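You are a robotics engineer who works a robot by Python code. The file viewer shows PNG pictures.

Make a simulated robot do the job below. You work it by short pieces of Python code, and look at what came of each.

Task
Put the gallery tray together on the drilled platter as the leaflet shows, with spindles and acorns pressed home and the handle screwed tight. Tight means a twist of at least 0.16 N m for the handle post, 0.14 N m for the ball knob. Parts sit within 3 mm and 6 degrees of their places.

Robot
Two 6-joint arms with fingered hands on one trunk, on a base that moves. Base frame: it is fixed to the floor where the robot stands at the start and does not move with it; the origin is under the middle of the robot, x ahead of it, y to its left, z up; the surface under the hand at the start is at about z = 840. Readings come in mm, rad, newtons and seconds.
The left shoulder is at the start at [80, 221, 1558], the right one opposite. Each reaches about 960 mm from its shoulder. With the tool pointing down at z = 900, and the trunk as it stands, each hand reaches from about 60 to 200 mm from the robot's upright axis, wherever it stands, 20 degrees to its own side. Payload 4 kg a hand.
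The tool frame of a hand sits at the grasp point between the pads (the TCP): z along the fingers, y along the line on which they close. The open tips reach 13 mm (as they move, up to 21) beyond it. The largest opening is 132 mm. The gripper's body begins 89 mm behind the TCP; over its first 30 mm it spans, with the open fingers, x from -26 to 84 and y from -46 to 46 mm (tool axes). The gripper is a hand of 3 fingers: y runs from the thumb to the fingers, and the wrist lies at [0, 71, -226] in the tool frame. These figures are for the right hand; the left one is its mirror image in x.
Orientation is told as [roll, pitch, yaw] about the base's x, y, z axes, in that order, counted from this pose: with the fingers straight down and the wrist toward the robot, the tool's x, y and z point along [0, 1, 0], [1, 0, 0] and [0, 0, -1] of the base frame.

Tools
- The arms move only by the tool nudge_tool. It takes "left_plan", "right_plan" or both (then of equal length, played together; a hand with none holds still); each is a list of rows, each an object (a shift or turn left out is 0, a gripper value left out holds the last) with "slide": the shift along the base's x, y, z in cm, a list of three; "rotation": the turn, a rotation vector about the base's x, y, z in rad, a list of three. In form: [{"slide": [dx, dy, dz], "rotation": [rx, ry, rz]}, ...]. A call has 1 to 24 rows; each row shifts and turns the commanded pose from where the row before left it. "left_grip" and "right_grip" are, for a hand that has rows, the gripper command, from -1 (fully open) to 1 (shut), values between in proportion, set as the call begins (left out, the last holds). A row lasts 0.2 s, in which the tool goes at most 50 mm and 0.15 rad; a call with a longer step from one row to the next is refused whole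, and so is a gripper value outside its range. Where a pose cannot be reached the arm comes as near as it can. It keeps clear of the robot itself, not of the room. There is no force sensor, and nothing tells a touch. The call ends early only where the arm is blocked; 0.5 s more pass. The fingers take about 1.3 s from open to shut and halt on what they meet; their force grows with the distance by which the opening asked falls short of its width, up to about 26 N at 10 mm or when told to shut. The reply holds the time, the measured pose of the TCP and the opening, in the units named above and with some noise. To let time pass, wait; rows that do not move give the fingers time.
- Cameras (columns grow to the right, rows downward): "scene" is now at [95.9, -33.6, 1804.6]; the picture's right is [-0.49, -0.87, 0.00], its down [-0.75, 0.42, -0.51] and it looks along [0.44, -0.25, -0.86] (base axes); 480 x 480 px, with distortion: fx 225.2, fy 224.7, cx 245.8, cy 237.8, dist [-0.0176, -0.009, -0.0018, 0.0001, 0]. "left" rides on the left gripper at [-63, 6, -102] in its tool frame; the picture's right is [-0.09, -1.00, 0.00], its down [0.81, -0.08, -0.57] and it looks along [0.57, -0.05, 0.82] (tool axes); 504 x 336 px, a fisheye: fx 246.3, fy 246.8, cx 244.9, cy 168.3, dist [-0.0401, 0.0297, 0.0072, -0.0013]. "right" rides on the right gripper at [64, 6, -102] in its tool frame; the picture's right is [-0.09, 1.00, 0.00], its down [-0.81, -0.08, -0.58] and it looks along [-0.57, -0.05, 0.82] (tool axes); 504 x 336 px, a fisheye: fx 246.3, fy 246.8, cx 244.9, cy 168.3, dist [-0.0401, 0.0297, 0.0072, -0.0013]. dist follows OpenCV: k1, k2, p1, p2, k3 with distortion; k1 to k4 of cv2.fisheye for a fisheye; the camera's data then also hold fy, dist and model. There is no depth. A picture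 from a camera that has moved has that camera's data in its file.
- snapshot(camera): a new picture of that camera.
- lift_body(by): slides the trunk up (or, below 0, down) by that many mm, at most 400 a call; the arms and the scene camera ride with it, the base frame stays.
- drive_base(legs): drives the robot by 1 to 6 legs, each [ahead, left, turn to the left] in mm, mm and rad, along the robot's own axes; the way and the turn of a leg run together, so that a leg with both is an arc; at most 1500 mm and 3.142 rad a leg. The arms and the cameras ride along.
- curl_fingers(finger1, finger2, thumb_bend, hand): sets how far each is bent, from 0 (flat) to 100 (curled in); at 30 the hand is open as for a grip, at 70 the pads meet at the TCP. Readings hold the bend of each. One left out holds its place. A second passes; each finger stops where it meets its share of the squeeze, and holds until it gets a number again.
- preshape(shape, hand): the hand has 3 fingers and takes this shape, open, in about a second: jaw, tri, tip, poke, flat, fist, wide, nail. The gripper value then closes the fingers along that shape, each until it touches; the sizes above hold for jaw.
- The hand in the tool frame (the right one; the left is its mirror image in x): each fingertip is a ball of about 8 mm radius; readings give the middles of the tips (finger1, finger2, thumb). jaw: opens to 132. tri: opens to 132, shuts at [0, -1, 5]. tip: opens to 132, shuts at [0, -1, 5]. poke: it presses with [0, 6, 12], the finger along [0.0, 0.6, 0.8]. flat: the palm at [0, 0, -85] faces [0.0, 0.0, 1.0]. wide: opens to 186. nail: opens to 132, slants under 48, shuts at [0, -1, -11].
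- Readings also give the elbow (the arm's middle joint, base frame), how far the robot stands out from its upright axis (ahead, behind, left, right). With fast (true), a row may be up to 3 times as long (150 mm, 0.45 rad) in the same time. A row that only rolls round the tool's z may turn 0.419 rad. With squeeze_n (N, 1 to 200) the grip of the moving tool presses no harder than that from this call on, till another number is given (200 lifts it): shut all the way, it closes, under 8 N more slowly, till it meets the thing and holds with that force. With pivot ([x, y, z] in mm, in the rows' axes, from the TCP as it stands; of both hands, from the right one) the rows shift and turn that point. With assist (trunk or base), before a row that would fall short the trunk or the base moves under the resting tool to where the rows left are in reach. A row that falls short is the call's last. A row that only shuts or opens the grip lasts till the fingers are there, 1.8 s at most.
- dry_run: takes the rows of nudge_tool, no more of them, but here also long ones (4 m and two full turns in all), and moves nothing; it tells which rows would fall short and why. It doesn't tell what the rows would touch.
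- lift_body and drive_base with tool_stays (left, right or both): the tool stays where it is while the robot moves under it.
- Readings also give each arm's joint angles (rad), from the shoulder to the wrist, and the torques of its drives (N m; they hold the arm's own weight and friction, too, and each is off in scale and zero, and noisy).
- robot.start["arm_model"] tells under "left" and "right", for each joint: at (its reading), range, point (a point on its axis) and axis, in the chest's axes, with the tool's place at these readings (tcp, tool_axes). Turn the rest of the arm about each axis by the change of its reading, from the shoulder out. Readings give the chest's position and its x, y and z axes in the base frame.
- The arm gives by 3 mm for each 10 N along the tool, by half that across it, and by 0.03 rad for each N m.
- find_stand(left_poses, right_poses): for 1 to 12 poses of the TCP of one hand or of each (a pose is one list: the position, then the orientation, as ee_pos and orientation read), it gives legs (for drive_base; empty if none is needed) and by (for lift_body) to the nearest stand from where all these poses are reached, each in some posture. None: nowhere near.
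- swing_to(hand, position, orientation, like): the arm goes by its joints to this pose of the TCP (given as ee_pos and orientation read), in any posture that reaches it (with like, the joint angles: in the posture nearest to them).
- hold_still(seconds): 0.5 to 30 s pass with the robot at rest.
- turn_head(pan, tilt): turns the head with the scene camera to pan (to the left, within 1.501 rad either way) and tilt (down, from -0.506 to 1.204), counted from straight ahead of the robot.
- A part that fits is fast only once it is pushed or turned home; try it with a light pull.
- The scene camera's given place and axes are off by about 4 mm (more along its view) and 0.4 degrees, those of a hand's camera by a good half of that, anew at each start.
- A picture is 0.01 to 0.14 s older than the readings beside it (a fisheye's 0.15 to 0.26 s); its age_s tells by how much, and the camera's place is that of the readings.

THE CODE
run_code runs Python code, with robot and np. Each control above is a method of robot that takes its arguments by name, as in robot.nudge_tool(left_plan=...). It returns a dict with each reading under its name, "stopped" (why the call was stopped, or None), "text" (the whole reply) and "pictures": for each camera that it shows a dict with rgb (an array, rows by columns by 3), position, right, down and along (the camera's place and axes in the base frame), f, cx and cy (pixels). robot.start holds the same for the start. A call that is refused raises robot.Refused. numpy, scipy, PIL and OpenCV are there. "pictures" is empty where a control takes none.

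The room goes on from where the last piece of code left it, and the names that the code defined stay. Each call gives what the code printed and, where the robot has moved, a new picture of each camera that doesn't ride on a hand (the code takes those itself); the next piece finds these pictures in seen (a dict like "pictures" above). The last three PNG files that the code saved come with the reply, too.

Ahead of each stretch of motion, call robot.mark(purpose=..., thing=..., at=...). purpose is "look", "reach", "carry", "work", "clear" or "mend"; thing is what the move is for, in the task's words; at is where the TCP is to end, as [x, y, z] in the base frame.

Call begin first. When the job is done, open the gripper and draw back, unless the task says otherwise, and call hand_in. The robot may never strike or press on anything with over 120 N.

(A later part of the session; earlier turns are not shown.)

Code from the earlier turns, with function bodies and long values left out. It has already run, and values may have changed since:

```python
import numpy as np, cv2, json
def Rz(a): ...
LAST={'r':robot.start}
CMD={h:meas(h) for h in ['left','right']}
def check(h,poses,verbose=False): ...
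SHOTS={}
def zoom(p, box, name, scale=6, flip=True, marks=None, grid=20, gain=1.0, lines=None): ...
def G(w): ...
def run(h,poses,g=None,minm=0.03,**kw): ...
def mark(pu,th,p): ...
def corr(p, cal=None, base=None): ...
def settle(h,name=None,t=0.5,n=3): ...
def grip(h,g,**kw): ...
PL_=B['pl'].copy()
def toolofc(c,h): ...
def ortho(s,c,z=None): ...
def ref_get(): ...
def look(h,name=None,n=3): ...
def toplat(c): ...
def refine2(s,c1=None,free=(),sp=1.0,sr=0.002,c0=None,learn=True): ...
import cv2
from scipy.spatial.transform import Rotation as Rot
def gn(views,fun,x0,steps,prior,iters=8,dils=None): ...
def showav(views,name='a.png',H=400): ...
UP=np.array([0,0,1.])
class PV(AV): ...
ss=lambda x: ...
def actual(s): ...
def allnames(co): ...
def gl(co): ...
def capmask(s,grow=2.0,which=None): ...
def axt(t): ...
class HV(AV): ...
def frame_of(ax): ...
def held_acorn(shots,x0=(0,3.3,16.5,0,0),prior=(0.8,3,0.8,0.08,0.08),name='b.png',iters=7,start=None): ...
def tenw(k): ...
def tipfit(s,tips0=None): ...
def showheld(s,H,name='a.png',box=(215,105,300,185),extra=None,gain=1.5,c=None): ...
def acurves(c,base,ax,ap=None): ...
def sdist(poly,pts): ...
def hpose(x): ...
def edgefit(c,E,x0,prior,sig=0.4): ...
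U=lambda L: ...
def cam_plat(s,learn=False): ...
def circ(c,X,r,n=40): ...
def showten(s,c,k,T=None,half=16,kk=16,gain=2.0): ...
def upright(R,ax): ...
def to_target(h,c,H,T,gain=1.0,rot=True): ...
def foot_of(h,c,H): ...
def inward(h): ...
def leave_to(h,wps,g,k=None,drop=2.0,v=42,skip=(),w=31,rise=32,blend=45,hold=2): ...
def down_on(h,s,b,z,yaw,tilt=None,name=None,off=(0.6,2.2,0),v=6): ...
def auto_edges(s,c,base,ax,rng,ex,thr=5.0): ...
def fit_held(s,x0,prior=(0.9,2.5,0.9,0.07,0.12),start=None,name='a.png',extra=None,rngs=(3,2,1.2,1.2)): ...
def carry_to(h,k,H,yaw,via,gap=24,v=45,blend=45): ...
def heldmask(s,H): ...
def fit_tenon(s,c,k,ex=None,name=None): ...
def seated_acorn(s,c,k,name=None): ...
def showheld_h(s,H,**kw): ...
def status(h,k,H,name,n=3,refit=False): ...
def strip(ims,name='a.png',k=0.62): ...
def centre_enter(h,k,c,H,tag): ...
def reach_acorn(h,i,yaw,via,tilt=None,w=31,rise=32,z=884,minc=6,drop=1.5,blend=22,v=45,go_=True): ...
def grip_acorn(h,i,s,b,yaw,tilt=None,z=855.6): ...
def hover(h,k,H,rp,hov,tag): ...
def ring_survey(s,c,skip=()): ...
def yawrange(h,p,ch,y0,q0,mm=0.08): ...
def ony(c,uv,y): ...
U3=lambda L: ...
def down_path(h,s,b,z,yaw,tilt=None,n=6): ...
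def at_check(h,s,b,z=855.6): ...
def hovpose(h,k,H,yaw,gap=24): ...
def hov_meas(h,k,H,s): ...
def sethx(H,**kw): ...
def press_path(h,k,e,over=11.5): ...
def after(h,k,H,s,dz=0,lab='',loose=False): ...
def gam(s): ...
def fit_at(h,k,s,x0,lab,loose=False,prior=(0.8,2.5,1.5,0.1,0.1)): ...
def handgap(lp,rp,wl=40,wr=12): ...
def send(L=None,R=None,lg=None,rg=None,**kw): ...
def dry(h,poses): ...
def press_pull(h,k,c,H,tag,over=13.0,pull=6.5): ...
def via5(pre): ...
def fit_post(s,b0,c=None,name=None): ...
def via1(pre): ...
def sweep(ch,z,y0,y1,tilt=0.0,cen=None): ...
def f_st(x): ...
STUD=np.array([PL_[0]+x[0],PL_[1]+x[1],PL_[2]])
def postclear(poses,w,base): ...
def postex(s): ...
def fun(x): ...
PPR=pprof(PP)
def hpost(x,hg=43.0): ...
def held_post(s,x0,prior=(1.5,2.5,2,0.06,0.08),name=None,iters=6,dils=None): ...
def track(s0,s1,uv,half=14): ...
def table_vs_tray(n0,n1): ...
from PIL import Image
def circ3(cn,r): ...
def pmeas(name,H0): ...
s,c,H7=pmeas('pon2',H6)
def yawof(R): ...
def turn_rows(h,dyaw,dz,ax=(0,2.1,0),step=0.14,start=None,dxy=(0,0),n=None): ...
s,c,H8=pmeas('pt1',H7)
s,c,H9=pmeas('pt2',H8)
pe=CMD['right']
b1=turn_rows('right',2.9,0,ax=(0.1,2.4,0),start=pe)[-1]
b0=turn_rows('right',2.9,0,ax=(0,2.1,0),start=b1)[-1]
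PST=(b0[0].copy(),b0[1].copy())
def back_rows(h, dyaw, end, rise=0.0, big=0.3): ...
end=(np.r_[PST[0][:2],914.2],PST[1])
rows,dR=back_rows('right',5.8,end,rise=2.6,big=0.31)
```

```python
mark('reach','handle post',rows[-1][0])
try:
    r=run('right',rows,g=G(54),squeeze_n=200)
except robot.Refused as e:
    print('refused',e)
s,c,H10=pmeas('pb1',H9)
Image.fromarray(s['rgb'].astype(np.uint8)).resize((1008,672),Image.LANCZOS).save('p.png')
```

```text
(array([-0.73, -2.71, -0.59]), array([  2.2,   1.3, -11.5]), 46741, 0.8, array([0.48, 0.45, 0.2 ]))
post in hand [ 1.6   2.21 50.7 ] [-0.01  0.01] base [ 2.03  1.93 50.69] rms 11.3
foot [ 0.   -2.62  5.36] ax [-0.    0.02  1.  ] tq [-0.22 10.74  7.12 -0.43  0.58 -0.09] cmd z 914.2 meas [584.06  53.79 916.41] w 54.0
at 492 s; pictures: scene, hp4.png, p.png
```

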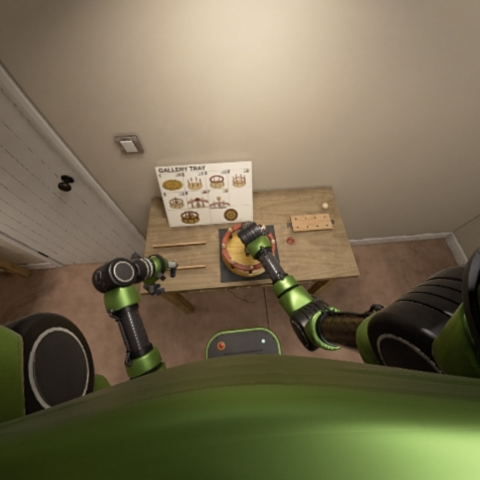

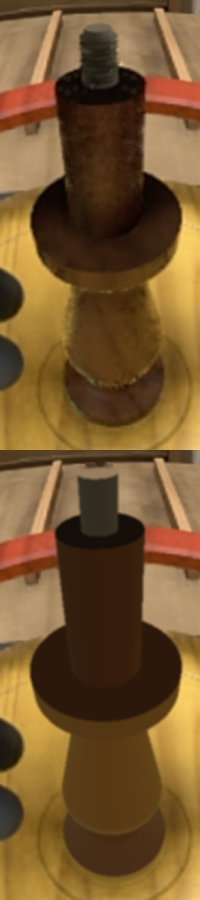

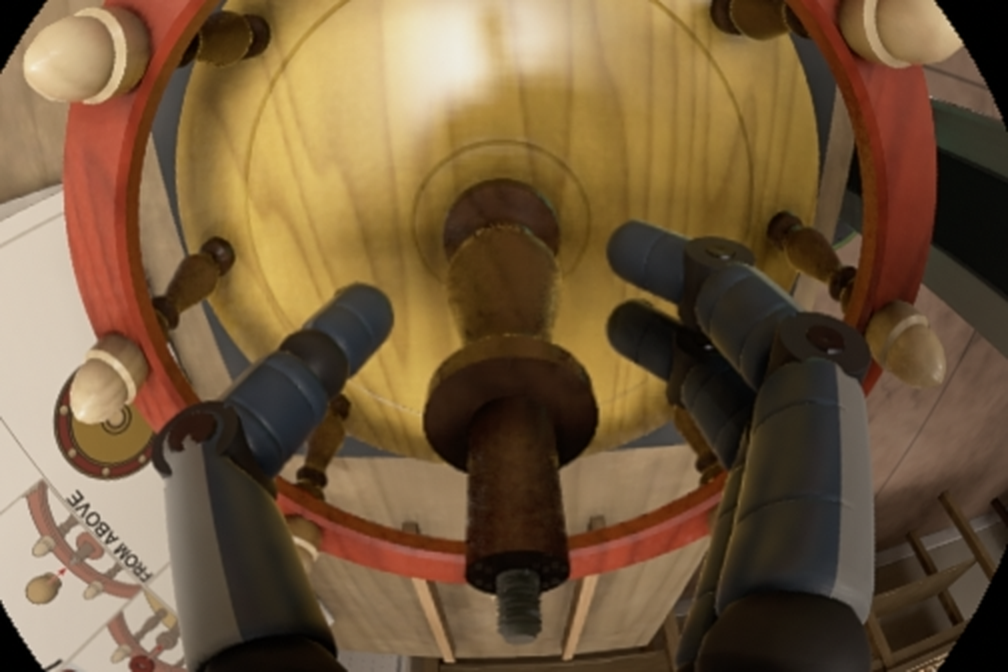

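```python
def post_h(s,h0=5.0,name=None,c=None):
    c=c or refine2(s,learn=False)
    v=PV(s,c,STUD+np.array([0,0,h0]),UP,PPR,SS=2,sig=0.6,ex=postex(s),pad=12)
    f=lambda x:[(STUD+np.array([x[0],x[1],x[2]]),axt2(x[3:5]),PPR)]
    x,sd=gn([v],f,[0,0,h0,0,0],[0.25,0.25,0.25,0.004,0.004],(0.05,0.05,3,0.002,0.002),iters=6,dils=[5,4,3,2,2,1])
    if name: showav([v],name,H=450)
    return x,float(v.rms)
def axt2(t):
    a=np.array([t[0],t[1],1.0]); return a/np.linalg.norm(a)
for nm in ('pon','pon2','pt1','pt2','pb1'):
    x,rms=post_h(SHOTS[nm],6.0,'hp4.png'); print(nm,x.round(3),round(rms,1))
```

```text
pon [0.15 0.05 8.09 0.01 0.01] 10.0
pon2 [ 0.16 -0.14  5.74 -0.   -0.  ] 10.4
pt1 [0.03 0.23 5.06 0.   0.01] 10.5
pt2 [ 0.31 -0.13  4.66 -0.   -0.  ] 8.9
pb1 [ 0.09 -0.16  4.83 -0.   -0.01] 9.3
at 492 s; pictures: hp4.png
```

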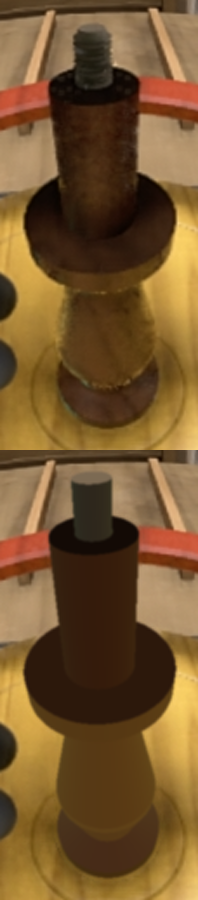

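```python
def post_in_tool(c,hh):
    pa,Ra=toolofc(c,'right'); return Ra.T@(STUD+np.array([0,0,hh])-pa), Ra.T@UP
b,a=post_in_tool(c,4.75); print(b,a)
want=np.array([0.2,2.4,48.3]); d=CMD['right'][1]@(b-a*0-want); print(d)
```

```text
[-0.59  1.81 51.28] [ 0.01  0.01 -1.  ]
[ 0.52  0.8  -2.99]
at 492 s; pictures: none, as the robot has not moved
```

```python
def close_on(d,sq=9):
    p0,R_=CMD['right']; 
    run('right',[(p0+d*0.6,R_),(p0+d,R_),(p0+d,R_),(p0+d,R_)],g=1,squeeze_n=sq)
def stroke(dyaw=-5.8,pitch=1.25,ax=(0.1,2.3,0)):
    a=turn_rows('right',dyaw/2,pitch*dyaw/2/(2*np.pi),ax=ax,step=0.145)
    b=turn_rows('right',dyaw/2,pitch*dyaw/2/(2*np.pi),ax=ax,step=0.145,start=a[-1])
    assert check('right',a+b)[0]>0.03
    mark('work','handle post',b[-1][0])
    r=run('right',a)
    if not r['stopped']: run('right',b)
dd=d*np.array([0.7,0.7,0.85])
mark('reach','handle post',CMD['right'][0]+dd)
close_on(dd)
print(LAST['r']['right_grip_width'])
PST=(CMD['right'][0].copy(),CMD['right'][1].copy())
s=look('right','pc2',1)
stroke()
s,c,H11=pmeas('pt3',H9)
print(post_h(s,3.6,c=c)); print(post_h(SHOTS['pc2'],4.7))
Image.fromarray(s['rgb'].astype(np.uint8)).resize((1008,672),Image.LANCZOS).save('p.png')
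```

```text
20.2
(array([-0.45, -3.61, -0.23]), array([  1. ,   1. , -10.6]), 43253, 0.82, array([0.4 , 0.47, 0.2 ]))
post in hand [ 1.62  2.24 49.2 ] [0.01 0.01] base [ 1.43  1.69 49.2 ] rms 9.3
foot [ 0.57 -0.36  3.54] ax [-0. -0.  1.] tq [ 0.23 12.86  9.03 -0.58  1.4  -0.31] cmd z 910.51 meas [582.98  56.11 913.25] w 19.4
(array([ 0.34, -0.12,  3.5 , -0.  , -0.  ]), 9.405070610792416)
(array([ 0.07, -0.12,  4.63, -0.  , -0.  ]), 9.883438474233401)
at 504 s; pictures: scene, hp4.png, p.png
```

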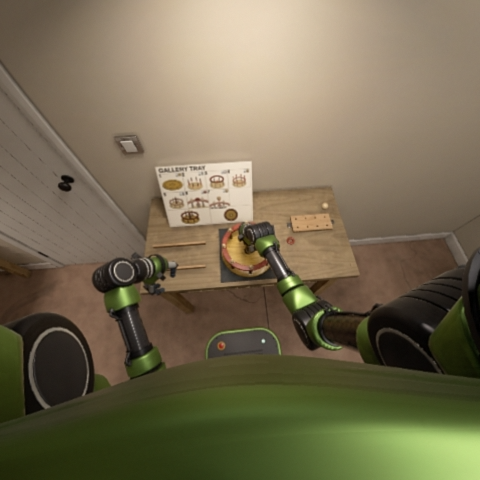

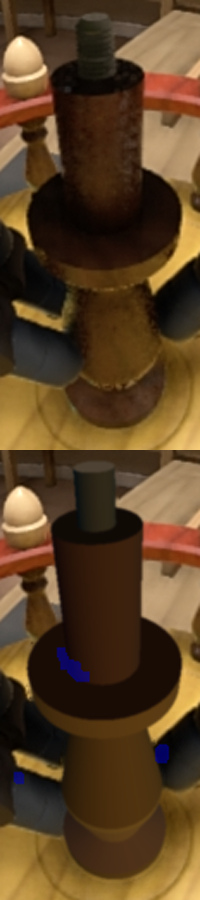

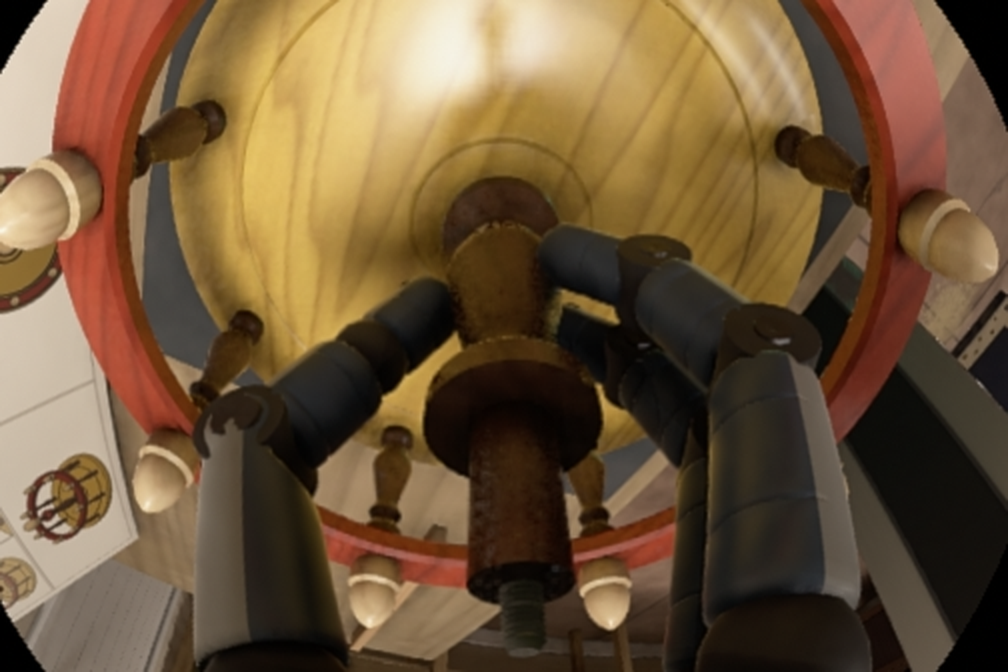

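```python
def cycle(k,hnow,sq=9,dyaw=-5.8,do=True):
    global PST
    end=(np.r_[PST[0][:2],PST[0][2]-1.15+0.8],PST[1])
    back=(yawof(PST[1])-yawof(CMD['right'][1]))%(2*np.pi)
    rows,dR=back_rows('right',back,end,rise=1.8,big=0.31)
    assert check('right',rows)[0]>0.03 and len(rows)<=24
    mark('reach','handle post',rows[-1][0])
    run('right',rows,g=G(54),squeeze_n=200)
    s=settle('right','pb%d'%k,0.5,2); c=refine2(s,learn=False); print(c['info'])
    x,rms=post_h(s,hnow,c=c); b,a=post_in_tool(c,x[2]); print('gap',x.round(2),rms,'in tool',b,a)
    d=CMD['right'][1]@(b-want)*0.7; print('corr',d); assert np.linalg.norm(d)<4
    close_on(d,sq); PST=(CMD['right'][0].copy(),CMD['right'][1].copy()); print('w',LAST['r']['right_grip_width'])
    if do:
        stroke(dyaw)
        s=settle('right','pt%d'%(k+1),0.5,3); c=refine2(s,learn=False); print(c['info'])
        x,rms=post_h(s,hnow+dyaw*1.25/6.28,c=c); b,a=post_in_tool(c,x[2]); print('gap',x.round(2),rms,'in tool',b,a,'tq',s['tq'],'w',s['w'])
    Image.fromarray(s['rgb'].astype(np.uint8)).resize((1008,672),Image.LANCZOS).save('p.png')
    return s,c,x[2]
want=np.array([0.0,2.4,48.5])
s,c,gap=cycle(3,3.5)
```

```text
(array([ 0.41, -3.96, -0.08]), array([ 1.1, -0.7, -8.7]), 46456, 0.8, array([0.45, 0.42, 0.19]))
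gap [ 0.1  -0.17  3.61 -0.   -0.  ] 9.716637104532827 in tool [ 1.52  2.89 50.06] [ 0.  0. -1.]
corr [-0.29 -1.09 -1.08]
w 21.4
(array([-0.11, -2.32, -0.08]), array([-0.2,  0.6, -8.2]), 43421, 0.81, array([0.42, 0.47, 0.2 ]))
gap [ 0.3  -0.18  2.38 -0.   -0.  ] 9.208393590117499 in tool [-0.19  1.81 50.29] [ 0.01  0.01 -1.  ] tq [-1.12  9.19  7.38  0.47 -0.04  0.17] w 19.5
at 523 s; pictures: scene, p.png
```

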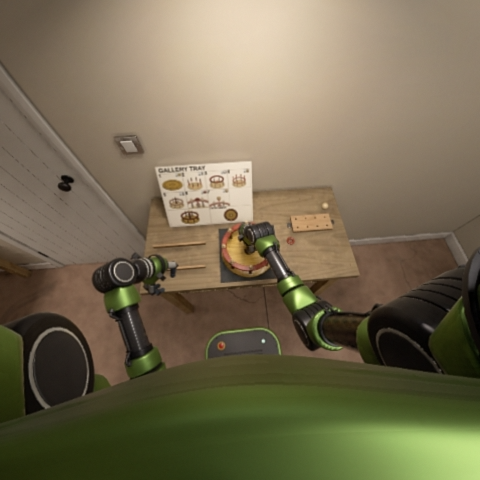

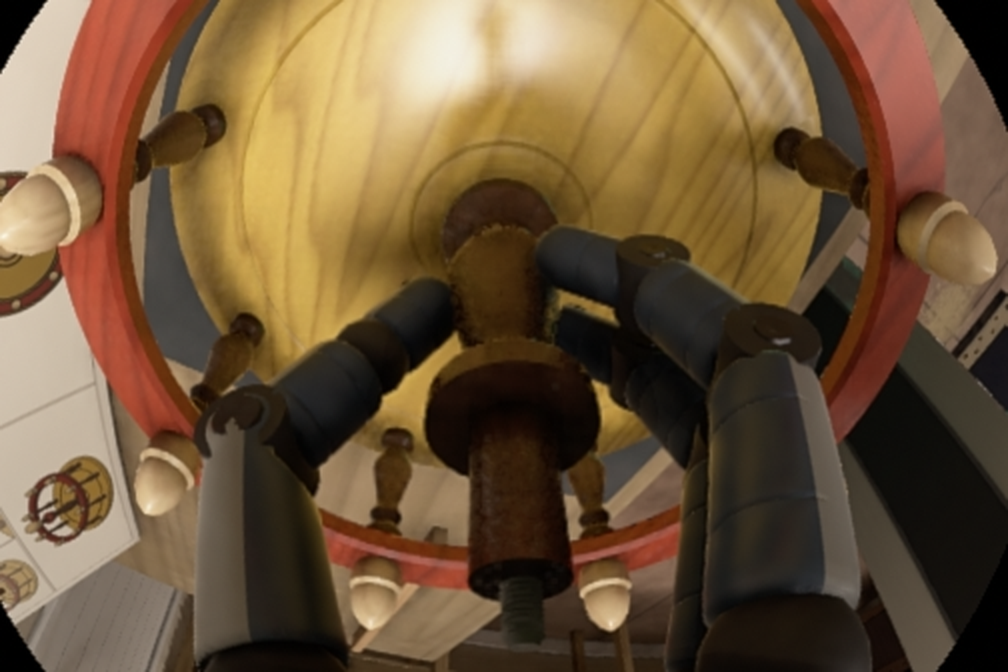

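```python
s,c,gap=cycle(4,2.4)
zoom(s,(190,60,310,150),'z.png',scale=8,gain=1.5)
```

```text
(array([ 0.7 , -3.47, -0.25]), array([ 0.7,  1.8, -9.4]), 47147, 0.79, array([0.48, 0.44, 0.2 ]))
gap [ 0.18 -0.13  2.46 -0.   -0.  ] 10.179168077256906 in tool [ 0.25  2.62 51.48] [ 0.01  0.01 -1.  ]
corr [-0.16 -0.2  -2.08]
w 19.2
(array([ 0.15, -3.31, -0.3 ]), array([ 1. ,  0.4, -9.5]), 43216, 0.81, array([0.41, 0.46, 0.2 ]))
gap [ 0.29 -0.15  1.23 -0.   -0.  ] 9.701994947954427 in tool [ 0.01  1.82 49.44] [ 0.    0.01 -1.  ] tq [-0.1  10.67  7.01 -0.14  0.42 -0.1 ] w 21.9
at 541 s; pictures: scene, p.png, z.png
```

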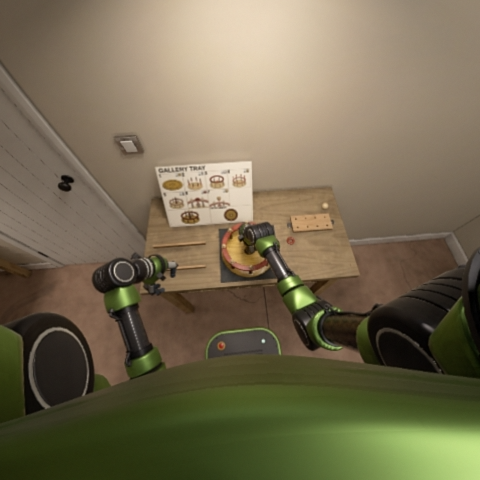

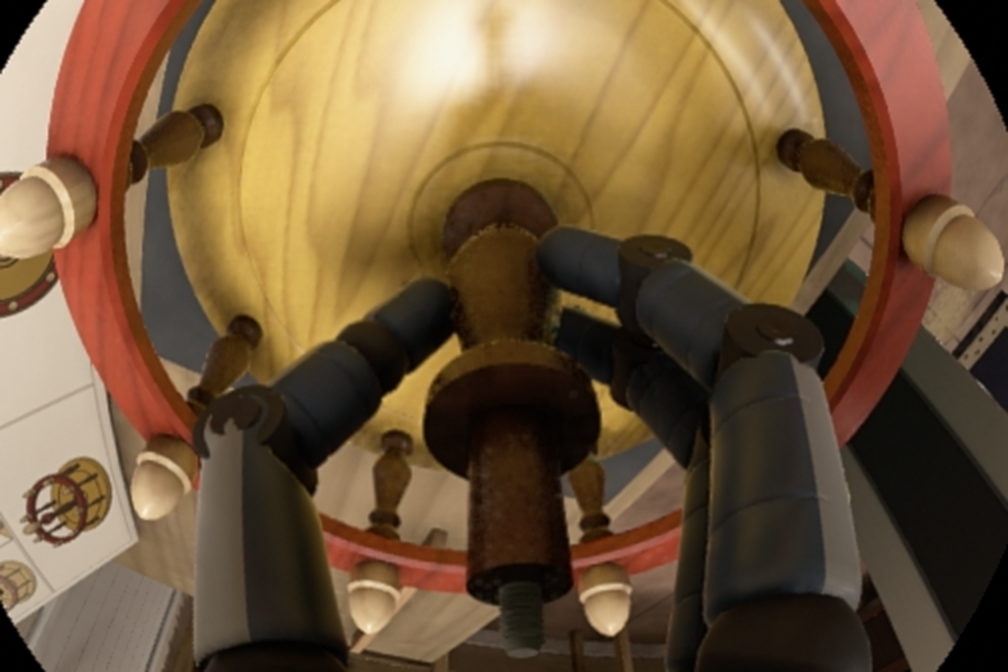

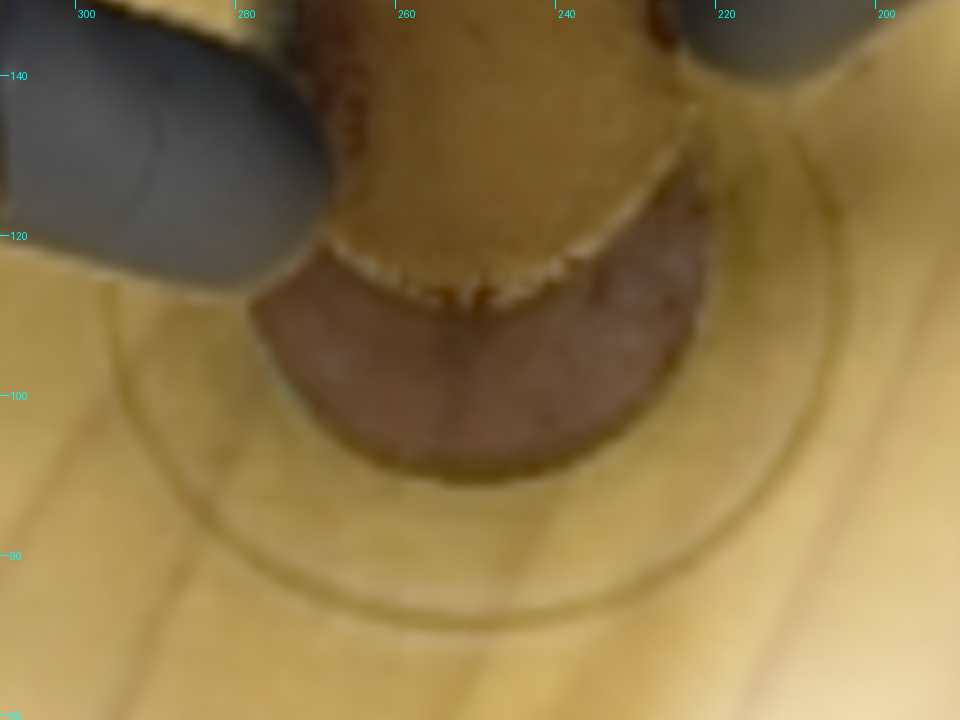

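```python
def close_on(d,sq=9):
    p0,R_=CMD['right']
    run('right',[(p0+d*0.6,R_),(p0+d,R_),(p0+d,R_),(p0+d,R_)]+([(p0+d,R_)]*2 if sq<8 else []),g=1,squeeze_n=sq)
s,c,gap=cycle(5,1.23,sq=7,do=False)
def tpart(dyaw,name,hexp,dz=None,step=0.145,**kw):
    a=turn_rows('right',dyaw,1.25*dyaw/6.283 if dz is None else dz,ax=(0.1,2.3,0),step=step); mark('work','handle post',a[-1][0])
    run('right',a,**kw)
    s=settle('right',name,0.5,3); c=refine2(s,learn=False); print(c['info'])
    x,rms=post_h(s,hexp,c=c); b,a=post_in_tool(c,x[2]); print('gap',x.round(2),round(rms,1),'in tool',b,a,'tq',s['tq'],'w',s['w'],'yaw',round(yawof(CMD['right'][1]),2),s['tips'].round(1).tolist())
    Image.fromarray(s['rgb'].astype(np.uint8)).resize((1008,672),Image.LANCZOS).save('p.png')
    return s,c,x[2]
print(LAST['r']['right_grip_width'])
if LAST['r']['right_grip_width']>24: grip('right',1,squeeze_n=7)
s0=look('right','pc5',2)
s,c,gap=tpart(-2.9,'pt6',0.65)
```

```text
(array([ 0.58, -3.3 , -0.56]), array([-0.6,  0.9, -8.4]), 47256, 0.79, array([0.46, 0.42, 0.19]))
gap [ 0.14 -0.19  1.34 -0.   -0.  ] 9.832396725395798 in tool [-1.04  2.15 50.9 ] [ 0.01  0.01 -1.  ]
corr [ 0.12  0.73 -1.69]
w 21.1
21.1
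(array([-1.01, -1.39,  0.81]), array([ -2.6,   0.5, -10.1]), 40429, 0.75, array([0.57, 0.63, 0.23]))
gap [0.05 0.25 0.71 0.   0.01] 10.9 in tool [-1.34  2.42 49.72] [ 0.  0. -1.] tq [-1.23 16.7   5.82  0.02 -0.34 -0.03] w 21.9 yaw 0.3 [[11.5, 17.2, 5.2], [-12.4, 18.8, 4.3], [-0.2, -18.1, 3.0]]
at 554 s; pictures: scene, p.png
```

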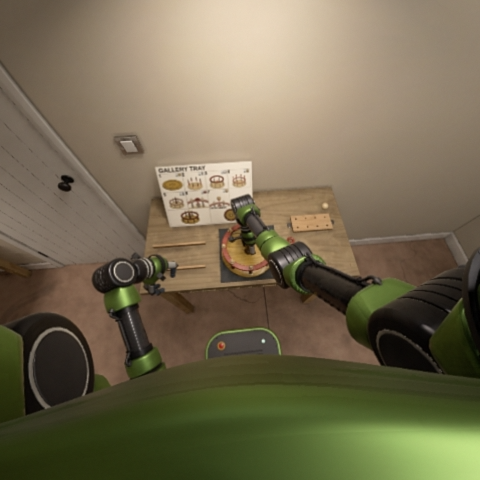

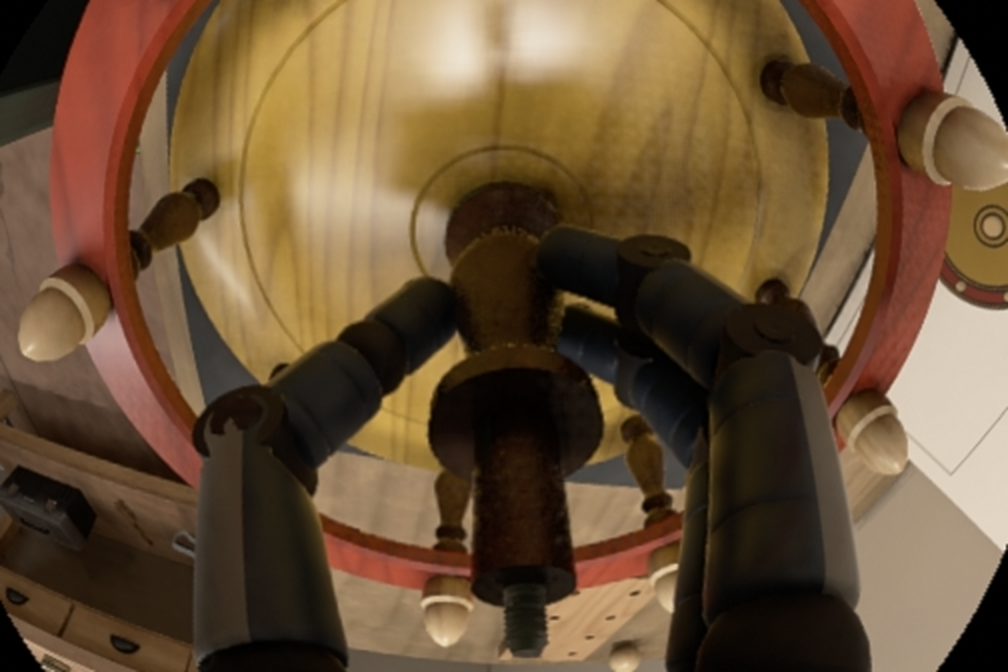

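```python
ims=[zoom(SHOTS[n],(205,80,310,336),None,scale=4,gain=2.0,grid=0) for n in ('pb5','pc5','pt6')]
W=sum(i.width for i in ims); o=Image.new('RGB',(W,ims[0].height)); x_=0
for i in ims: o.paste(i,(x_,0)); x_+=i.width
o.save('z.png')
```

```text
at 554 s; pictures: z.png
```

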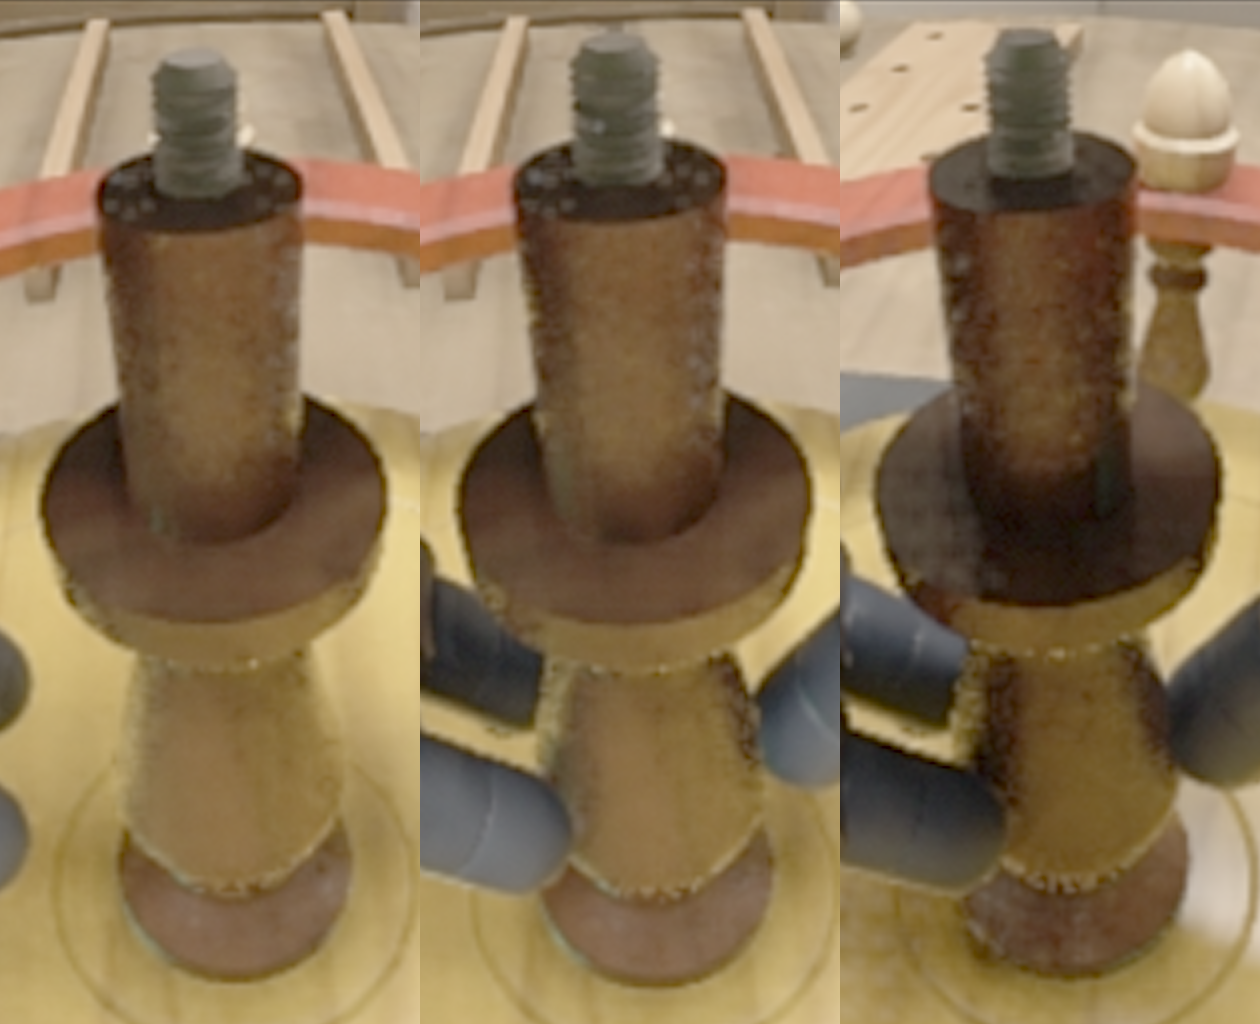

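```python
s,c,gap=tpart(-1.4,'pt7',0.43)
```

```text
(array([ 0.05, -1.82, -1.64]), array([ -2.9,  -0.3, -10.8]), 40590, 0.74, array([0.49, 0.77, 0.35]))
gap [0.12 0.16 0.27 0.   0.  ] 16.1 in tool [ 0.57  3.34 50.53] [ 0.  0. -1.] tq [-1.76 13.33  5.46  0.76  0.01  0.03] w 19.8 yaw -1.1 [[11.7, 18.5, 4.9], [-11.6, 17.1, 5.3], [0.2, -18.1, 4.2]]
at 557 s; pictures: scene, p.png
```

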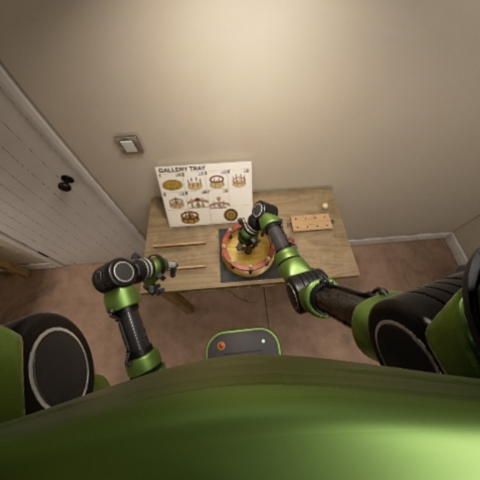

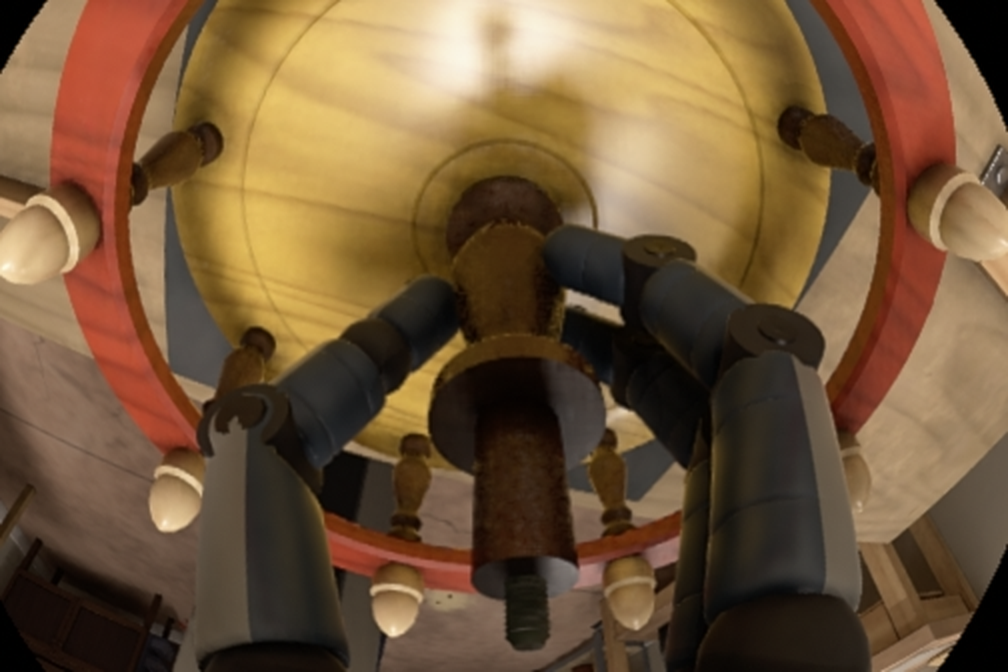

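```python
s,c,gap=tpart(-1.5,'pt8',0.1)
for n in ('pt2','pt3','pt4','pt5','pt8'): print(n,SHOTS[n]['tips'].round(1).tolist(),SHOTS[n]['tq'])
ims=[zoom(SHOTS[n],(235,280,290,336),None,scale=6,gain=2.0,grid=0) for n in ('pc5','pt6','pt7','pt8')]
W=sum(i.width for i in ims); o=Image.new('RGB',(W,ims[0].height)); x_=0
for i in ims: o.paste(i,(x_,0)); x_+=i.width
o.save('z.png')
```

```text
(array([ 0.46, -3.4 ,  0.24]), array([ -1.1,   0.4, -10. ]), 43638, 0.81, array([0.41, 0.47, 0.2 ]))
gap [ 0.29 -0.19  0.81 -0.   -0.  ] 10.4 in tool [ 0.71  3.01 49.8 ] [ 0.01  0.01 -1.  ] tq [-1.74 10.04  6.83  0.51  0.47  0.28] w 21.0 yaw -2.6 [[11.8, 19.0, 4.7], [-12.5, 16.9, 4.3], [0.2, -18.1, 4.2]]
pt2 [[11.3, 16.9, 4.7], [-11.8, 19.5, 5.4], [-0.3, -18.1, 3.6]] [-1.85  9.69  7.08  0.77  0.34  0.38]
pt3 [[12.1, 17.9, 5.1], [-11.5, 15.8, 6.4], [-0.6, -19.3, 3.7]] [ 0.23 12.86  9.03 -0.58  1.4  -0.31]
pt4 [[11.6, 17.4, 5.1], [-11.7, 16.5, 5.1], [-0.1, -17.7, 3.9]] [-1.12  9.19  7.38  0.47 -0.04  0.17]
pt5 [[12.7, 17.6, 3.7], [-11.5, 16.7, 4.6], [0.0, -19.4, 4.2]] [-0.1  10.67  7.01 -0.14  0.42 -0.1 ]
pt8 [[11.8, 19.0, 4.7], [-12.5, 16.9, 4.3], [0.2, -18.1, 4.2]] [-1.74 10.04  6.83  0.51  0.47  0.28]
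at 561 s; pictures: scene, p.png, z.png
```

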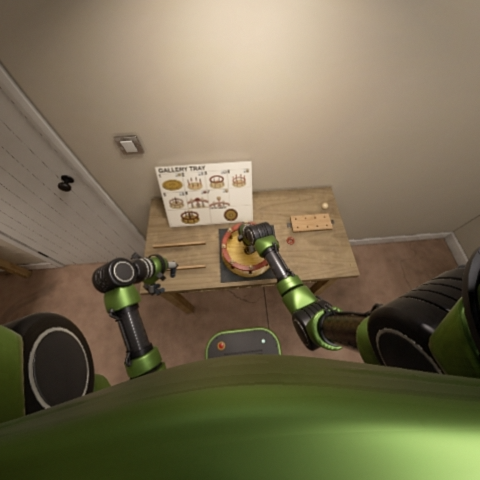

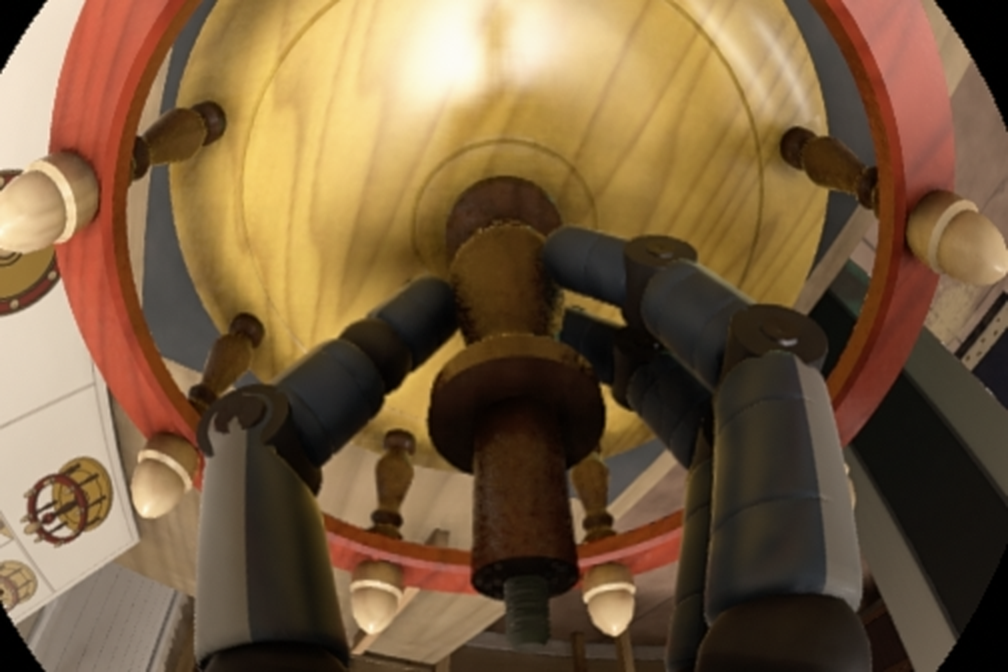

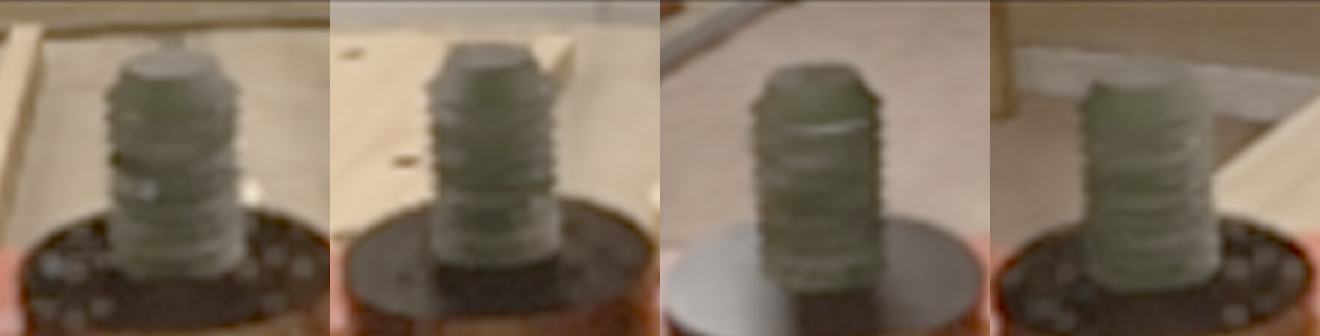

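```python
PST5=PST
p0,R_=CMD['right']; e=turn_rows('right',1.3,1.2,ax=(0.4,2.6,0))[-1]
rows=[(p0+np.array([0,0,1.0]),R_)]+turn_rows('right',1.3,0.2,ax=(0.4,2.6,0),start=(p0+np.array([0,0,1.0]),R_),step=0.148)
print(len(rows),check('right',rows)[0])
mark('reach','handle post',rows[-1][0])
run('right',rows,g=G(46),squeeze_n=200)
s=settle('right','pb6',0.5,3); c=refine2(s,learn=False); print(c['info'])
x,rms=post_h(s,0.75,c=c); b,a=post_in_tool(c,0.75); print('gap',x.round(2),rms,'in tool',b,a)
print(CMD['right'][1]@(b-want)*0.7)
```

```text
13 0.178
(array([ 0.41, -1.49, -1.45]), array([-2. ,  0.7, -8.5]), 39253, 0.71, array([0.48, 0.91, 0.42]))
gap [0.27 0.06 0.75 0.01 0.  ] 10.36770493046646 in tool [ 0.6   3.31 50.4 ] [ 0.01  0.01 -1.  ]
[ 0.58 -0.52 -1.32]
at 565 s; pictures: scene
```

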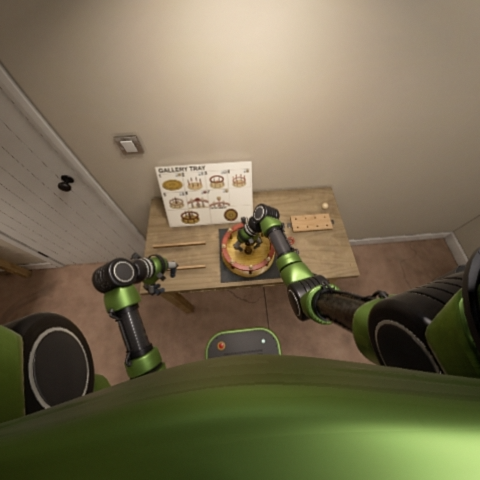

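```python
d=CMD['right'][1]@(b-np.array([0,3.0,48.5]))*0.7
close_on(d,20)
sA=look('right','pc6',2); print(sA['w'],sA['tq'])
a=turn_rows('right',-0.3,-0.3,ax=(0.1,2.8,0),step=0.07); mark('work','handle post',a[-1][0])
run('right',a)
s=settle('right','pt9',0.5,3)
def rotsearch(s,rng=np.arange(-0.1,0.5,0.01)):
    c0=toplat(corr(s)); ref,rok=ref_get(); cen=np.r_[PL_[:2],0]; best=[]
    for th_ in rng:
        c=dict(c0); Q=Rz(th_); c['position']=Q@(c0['position']-cen)+cen
        for k in ('right','down','along'): c[k]=Q@c0[k]
        hp,ok,w,X=ortho(s,c); m=((ok>0)&rok)
        best.append((np.corrcoef(hp[m],ref[m])[0,1],th_,c))
    b=max(best,key=lambda t:t[0]); return b
cc,th_,c0=rotsearch(s); print(cc,th_)
c=refine2(s,learn=False,c0=c0); print(c['info'],s['tq'],s['w'])
cA=refine2(sA,learn=False); print(cA['info'])
print('hand yaw in platter frame',yawof(toolofc(cA,'right')[1]),yawof(toolofc(c,'right')[1]),'world',yawof(sA['tool'][1]),yawof(s['tool'][1]))
Image.fromarray(np.vstack([sA['rgb'],s['rgb']]).astype(np.uint8)).resize((756,1008),Image.LANCZOS).save('p.png')
```

```text
18.9 [-1.53 14.03  7.28  0.76  0.05 -0.06]
0.49345676196398724 -0.01000000000000005
(array([-0.05, -1.58, -0.44]), array([-0.1, -1.8,  3.9]), 40276, 0.69, array([0.56, 0.85, 0.35])) [ 0.71 14.46  7.38  0.07  0.86 -0.01] 18.4
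(array([ 0.59, -3.05, -0.37]), array([-1.4,  1. , -8.5]), 40994, 0.71, array([0.46, 0.87, 0.4 ]))
hand yaw in platter frame -1.3248333425041157 -1.6126652251451603 world -1.3176872239859578 -1.6079018325215084
at 569 s; pictures: scene, p.png
```

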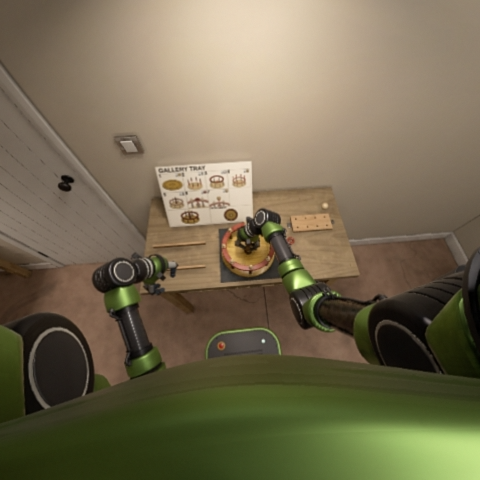

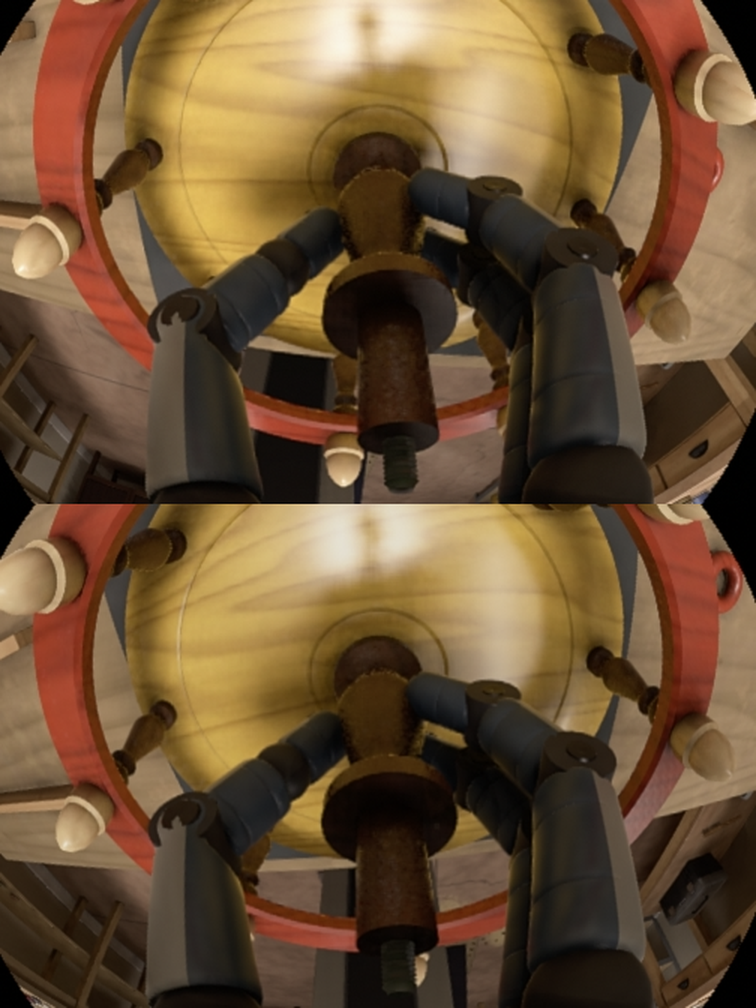

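```python
def twist(dy,name,step=0.08,dz=-0.1,ax=(0.1,2.8,0),**kw):
    a=turn_rows('right',dy,dz,ax=ax,step=step); mark('work','handle post',a[-1][0])
    run('right',a,**kw)
    s=settle('right',name,0.5,3)
    cc,th_,c0=rotsearch(s,np.arange(-0.05,0.6,0.012)); c=refine2(s,learn=False,c0=c0)
    print('tray turn',round(th_+c['info'][1][2]/1000,4),c['info'],s['tq'],s['w'])
    print('yaw cmd',round(yawof(CMD['right'][1]),4),'world',round(yawof(s['tool'][1]),4),'platter',round(yawof(toolofc(c,'right')[1]),4))
    return s,c
s,c=twist(-0.45,'pt10')
print(post_h(s,0.7,c=c))
Image.fromarray(s['rgb'].astype(np.uint8)).resize((1008,672),Image.LANCZOS).save('p.png')
```

```text
tray turn -0.0095 (array([ 1.02, -1.58,  0.26]), array([-1.2,  0. ,  4.5]), 44185, 0.73, array([0.58, 0.59, 0.26])) [-0.74  8.12  5.92  0.34 -0.17  0.33] 17.9
yaw cmd -2.0524 world -2.0576 platter -2.0657
(array([ 0.36, -0.11,  0.79,  0.  , -0.  ]), 10.431555238307926)
at 572 s; pictures: scene, p.png
```

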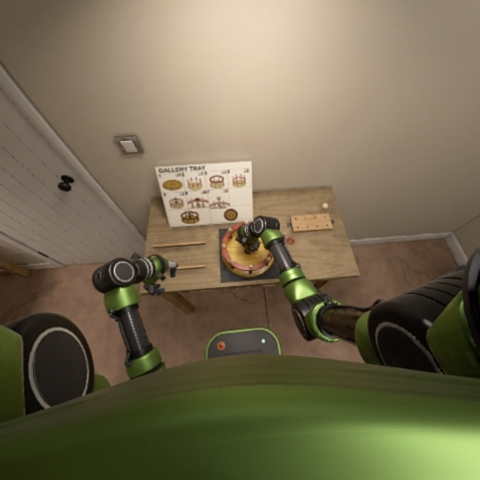

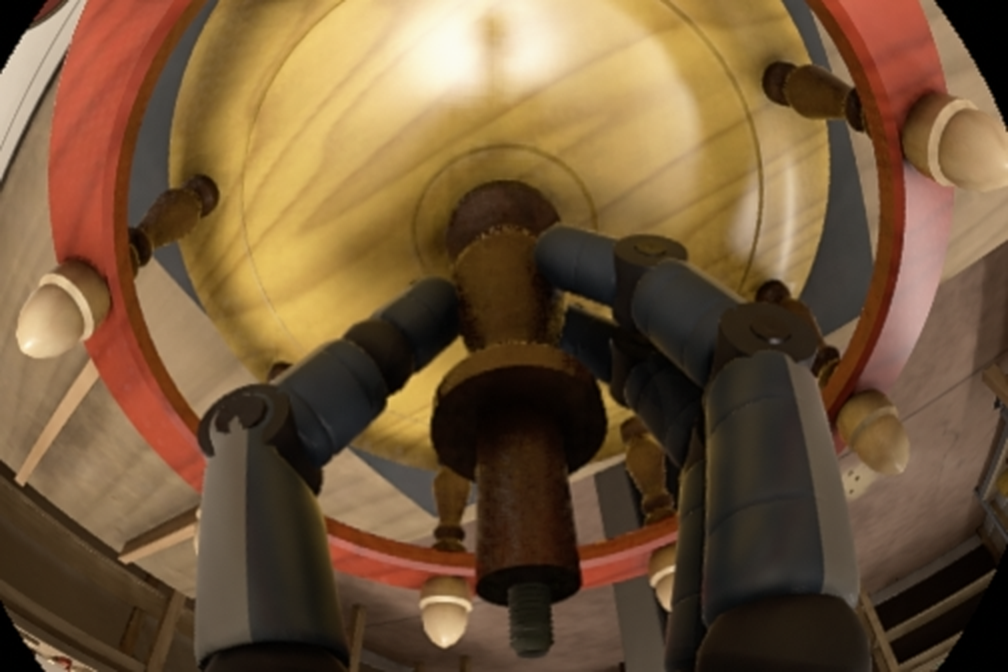

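```python
s,c=twist(-0.55,'pt11',dz=-0.3,g=1,squeeze_n=200)
print(post_h(s,0.7,c=c),post_in_tool(c,0.75),s['tips'].round(1).tolist())
Image.fromarray(s['rgb'].astype(np.uint8)).resize((1008,672),Image.LANCZOS).save('p.png')
```

```text
tray turn 0.1876 (array([ 2.95, -2.46, -0.35]), array([ -4.4, -10.5,  -2.4]), 43004, 0.21, array([1.45, 1.58, 1.08])) [-3.39  8.4   5.32  1.64  0.25  0.8 ] 18.6
yaw cmd -2.6024 world -2.6056 platter -2.4168
(array([-0.07,  0.12,  0.5 , -0.01,  0.  ]), 10.305541733158195) (array([-4.54,  3.32, 49.  ]), array([ 0.02,  0.01, -1.  ])) [[11.8, 13.1, 3.4], [-11.8, 19.7, 5.6], [0.1, -15.2, 2.6]]
at 575 s; pictures: scene, p.png
```

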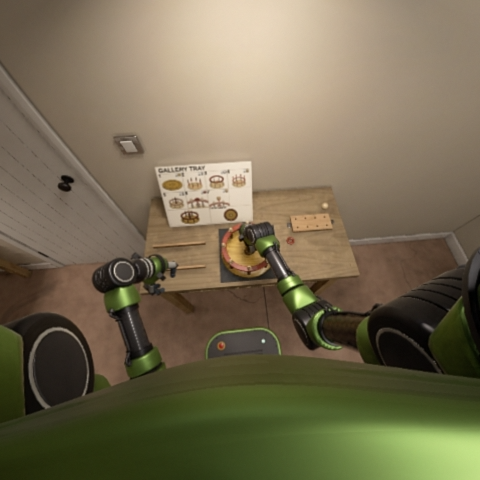

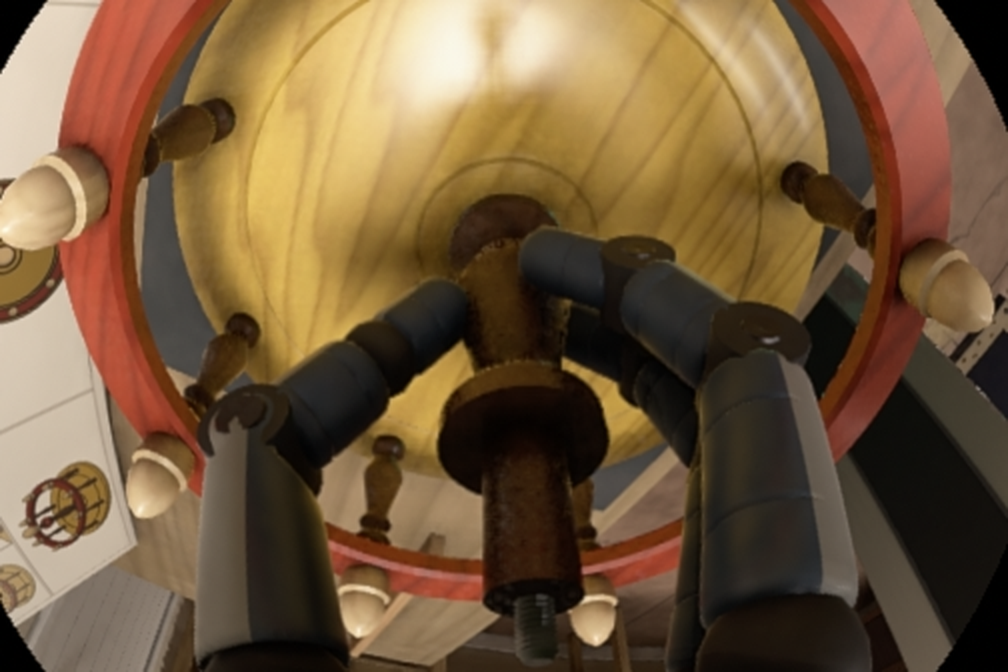

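```python
def regsearch(s,ths,xs,ys,c0=None):
    c0=c0 or toplat(corr(s)); ref,rok=ref_get(); cen=np.r_[PL_[:2],0]; best=(-1,)
    hp,ok,w,X=ortho(s,c0); Xg=X.reshape(hp.shape+(3,))
    # image-space search: warp the ortho picture
    J=np.array([[Xg[0,1,0]-Xg[0,0,0],Xg[1,0,0]-Xg[0,0,0]],[Xg[0,1,1]-Xg[0,0,1],Xg[1,0,1]-Xg[0,0,1]]]); o=Xg[0,0,:2]; Ji=np.linalg.inv(J)
    for th_ in ths:
        Q=Rz(th_)[:2,:2]
        for dx in xs:
            for dy in ys:
                Aq=Ji@Q@J; bq=Ji@(Q@(o-cen[:2])+cen[:2]+np.array([dx,dy])-o); M=np.c_[Aq,bq]
                h2=cv2.warpAffine(hp.astype(np.float32),M,hp.shape[::-1]); o2=cv2.warpAffine((ok>0).astype(np.uint8),M,hp.shape[::-1],flags=cv2.INTER_NEAREST)
                m=(o2>0)&rok; a_,b_=h2[m],ref[m]; cc=(a_@b_)/np.sqrt((a_@a_)*(b_@b_))
                if cc>best[0]: best=(cc,th_,dx,dy)
    cc,th_,dx,dy=best; c=dict(c0); Q=Rz(th_); c['position']=Q@(c0['position']-cen)+cen+np.array([dx,dy,0])
    for k in ('right','down','along'): c[k]=Q@c0[k]
    return best,c
import time
t0=time.time(); best,c0=regsearch(s,np.arange(0,0.13,0.015),np.arange(-9,9.1,1.5),np.arange(-12,9.1,1.5)); print(best,time.time()-t0)
c=refine2(s,learn=False,c0=c0); print(c['info'])
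print(post_h(s,0.7,'hp4.png',c=c),post_in_tool(c,0.75))
pa,Ra=toolofc(c,'right'); print('tool in platter',pa,yawof(Ra),'world',actual(s)[0],yawof(s['tool'][1]),'cmd',CMD['right'][0])
```

```text
(np.float32(0.73161054), np.float64(0.06), np.float64(4.5), np.float64(-4.5)) 2.915280818939209
(array([-0.52,  0.15, -0.73]), array([ -0.1,  -0.7, -10.3]), 44009, 0.81, array([0.4 , 0.43, 0.2 ]))
(array([ 0.22, -0.13,  0.71,  0.  , -0.  ]), 10.323167057956322) (array([-5.15,  3.47, 49.27]), array([ 0.01,  0.01, -1.  ]))
tool in platter [590.74  49.27 909.88] -2.5545245844681936 world [584.07  52.66 910.71] -2.605595634159914 cmd [586.77  54.57 903.78]
at 575 s; pictures: hp4.png
```

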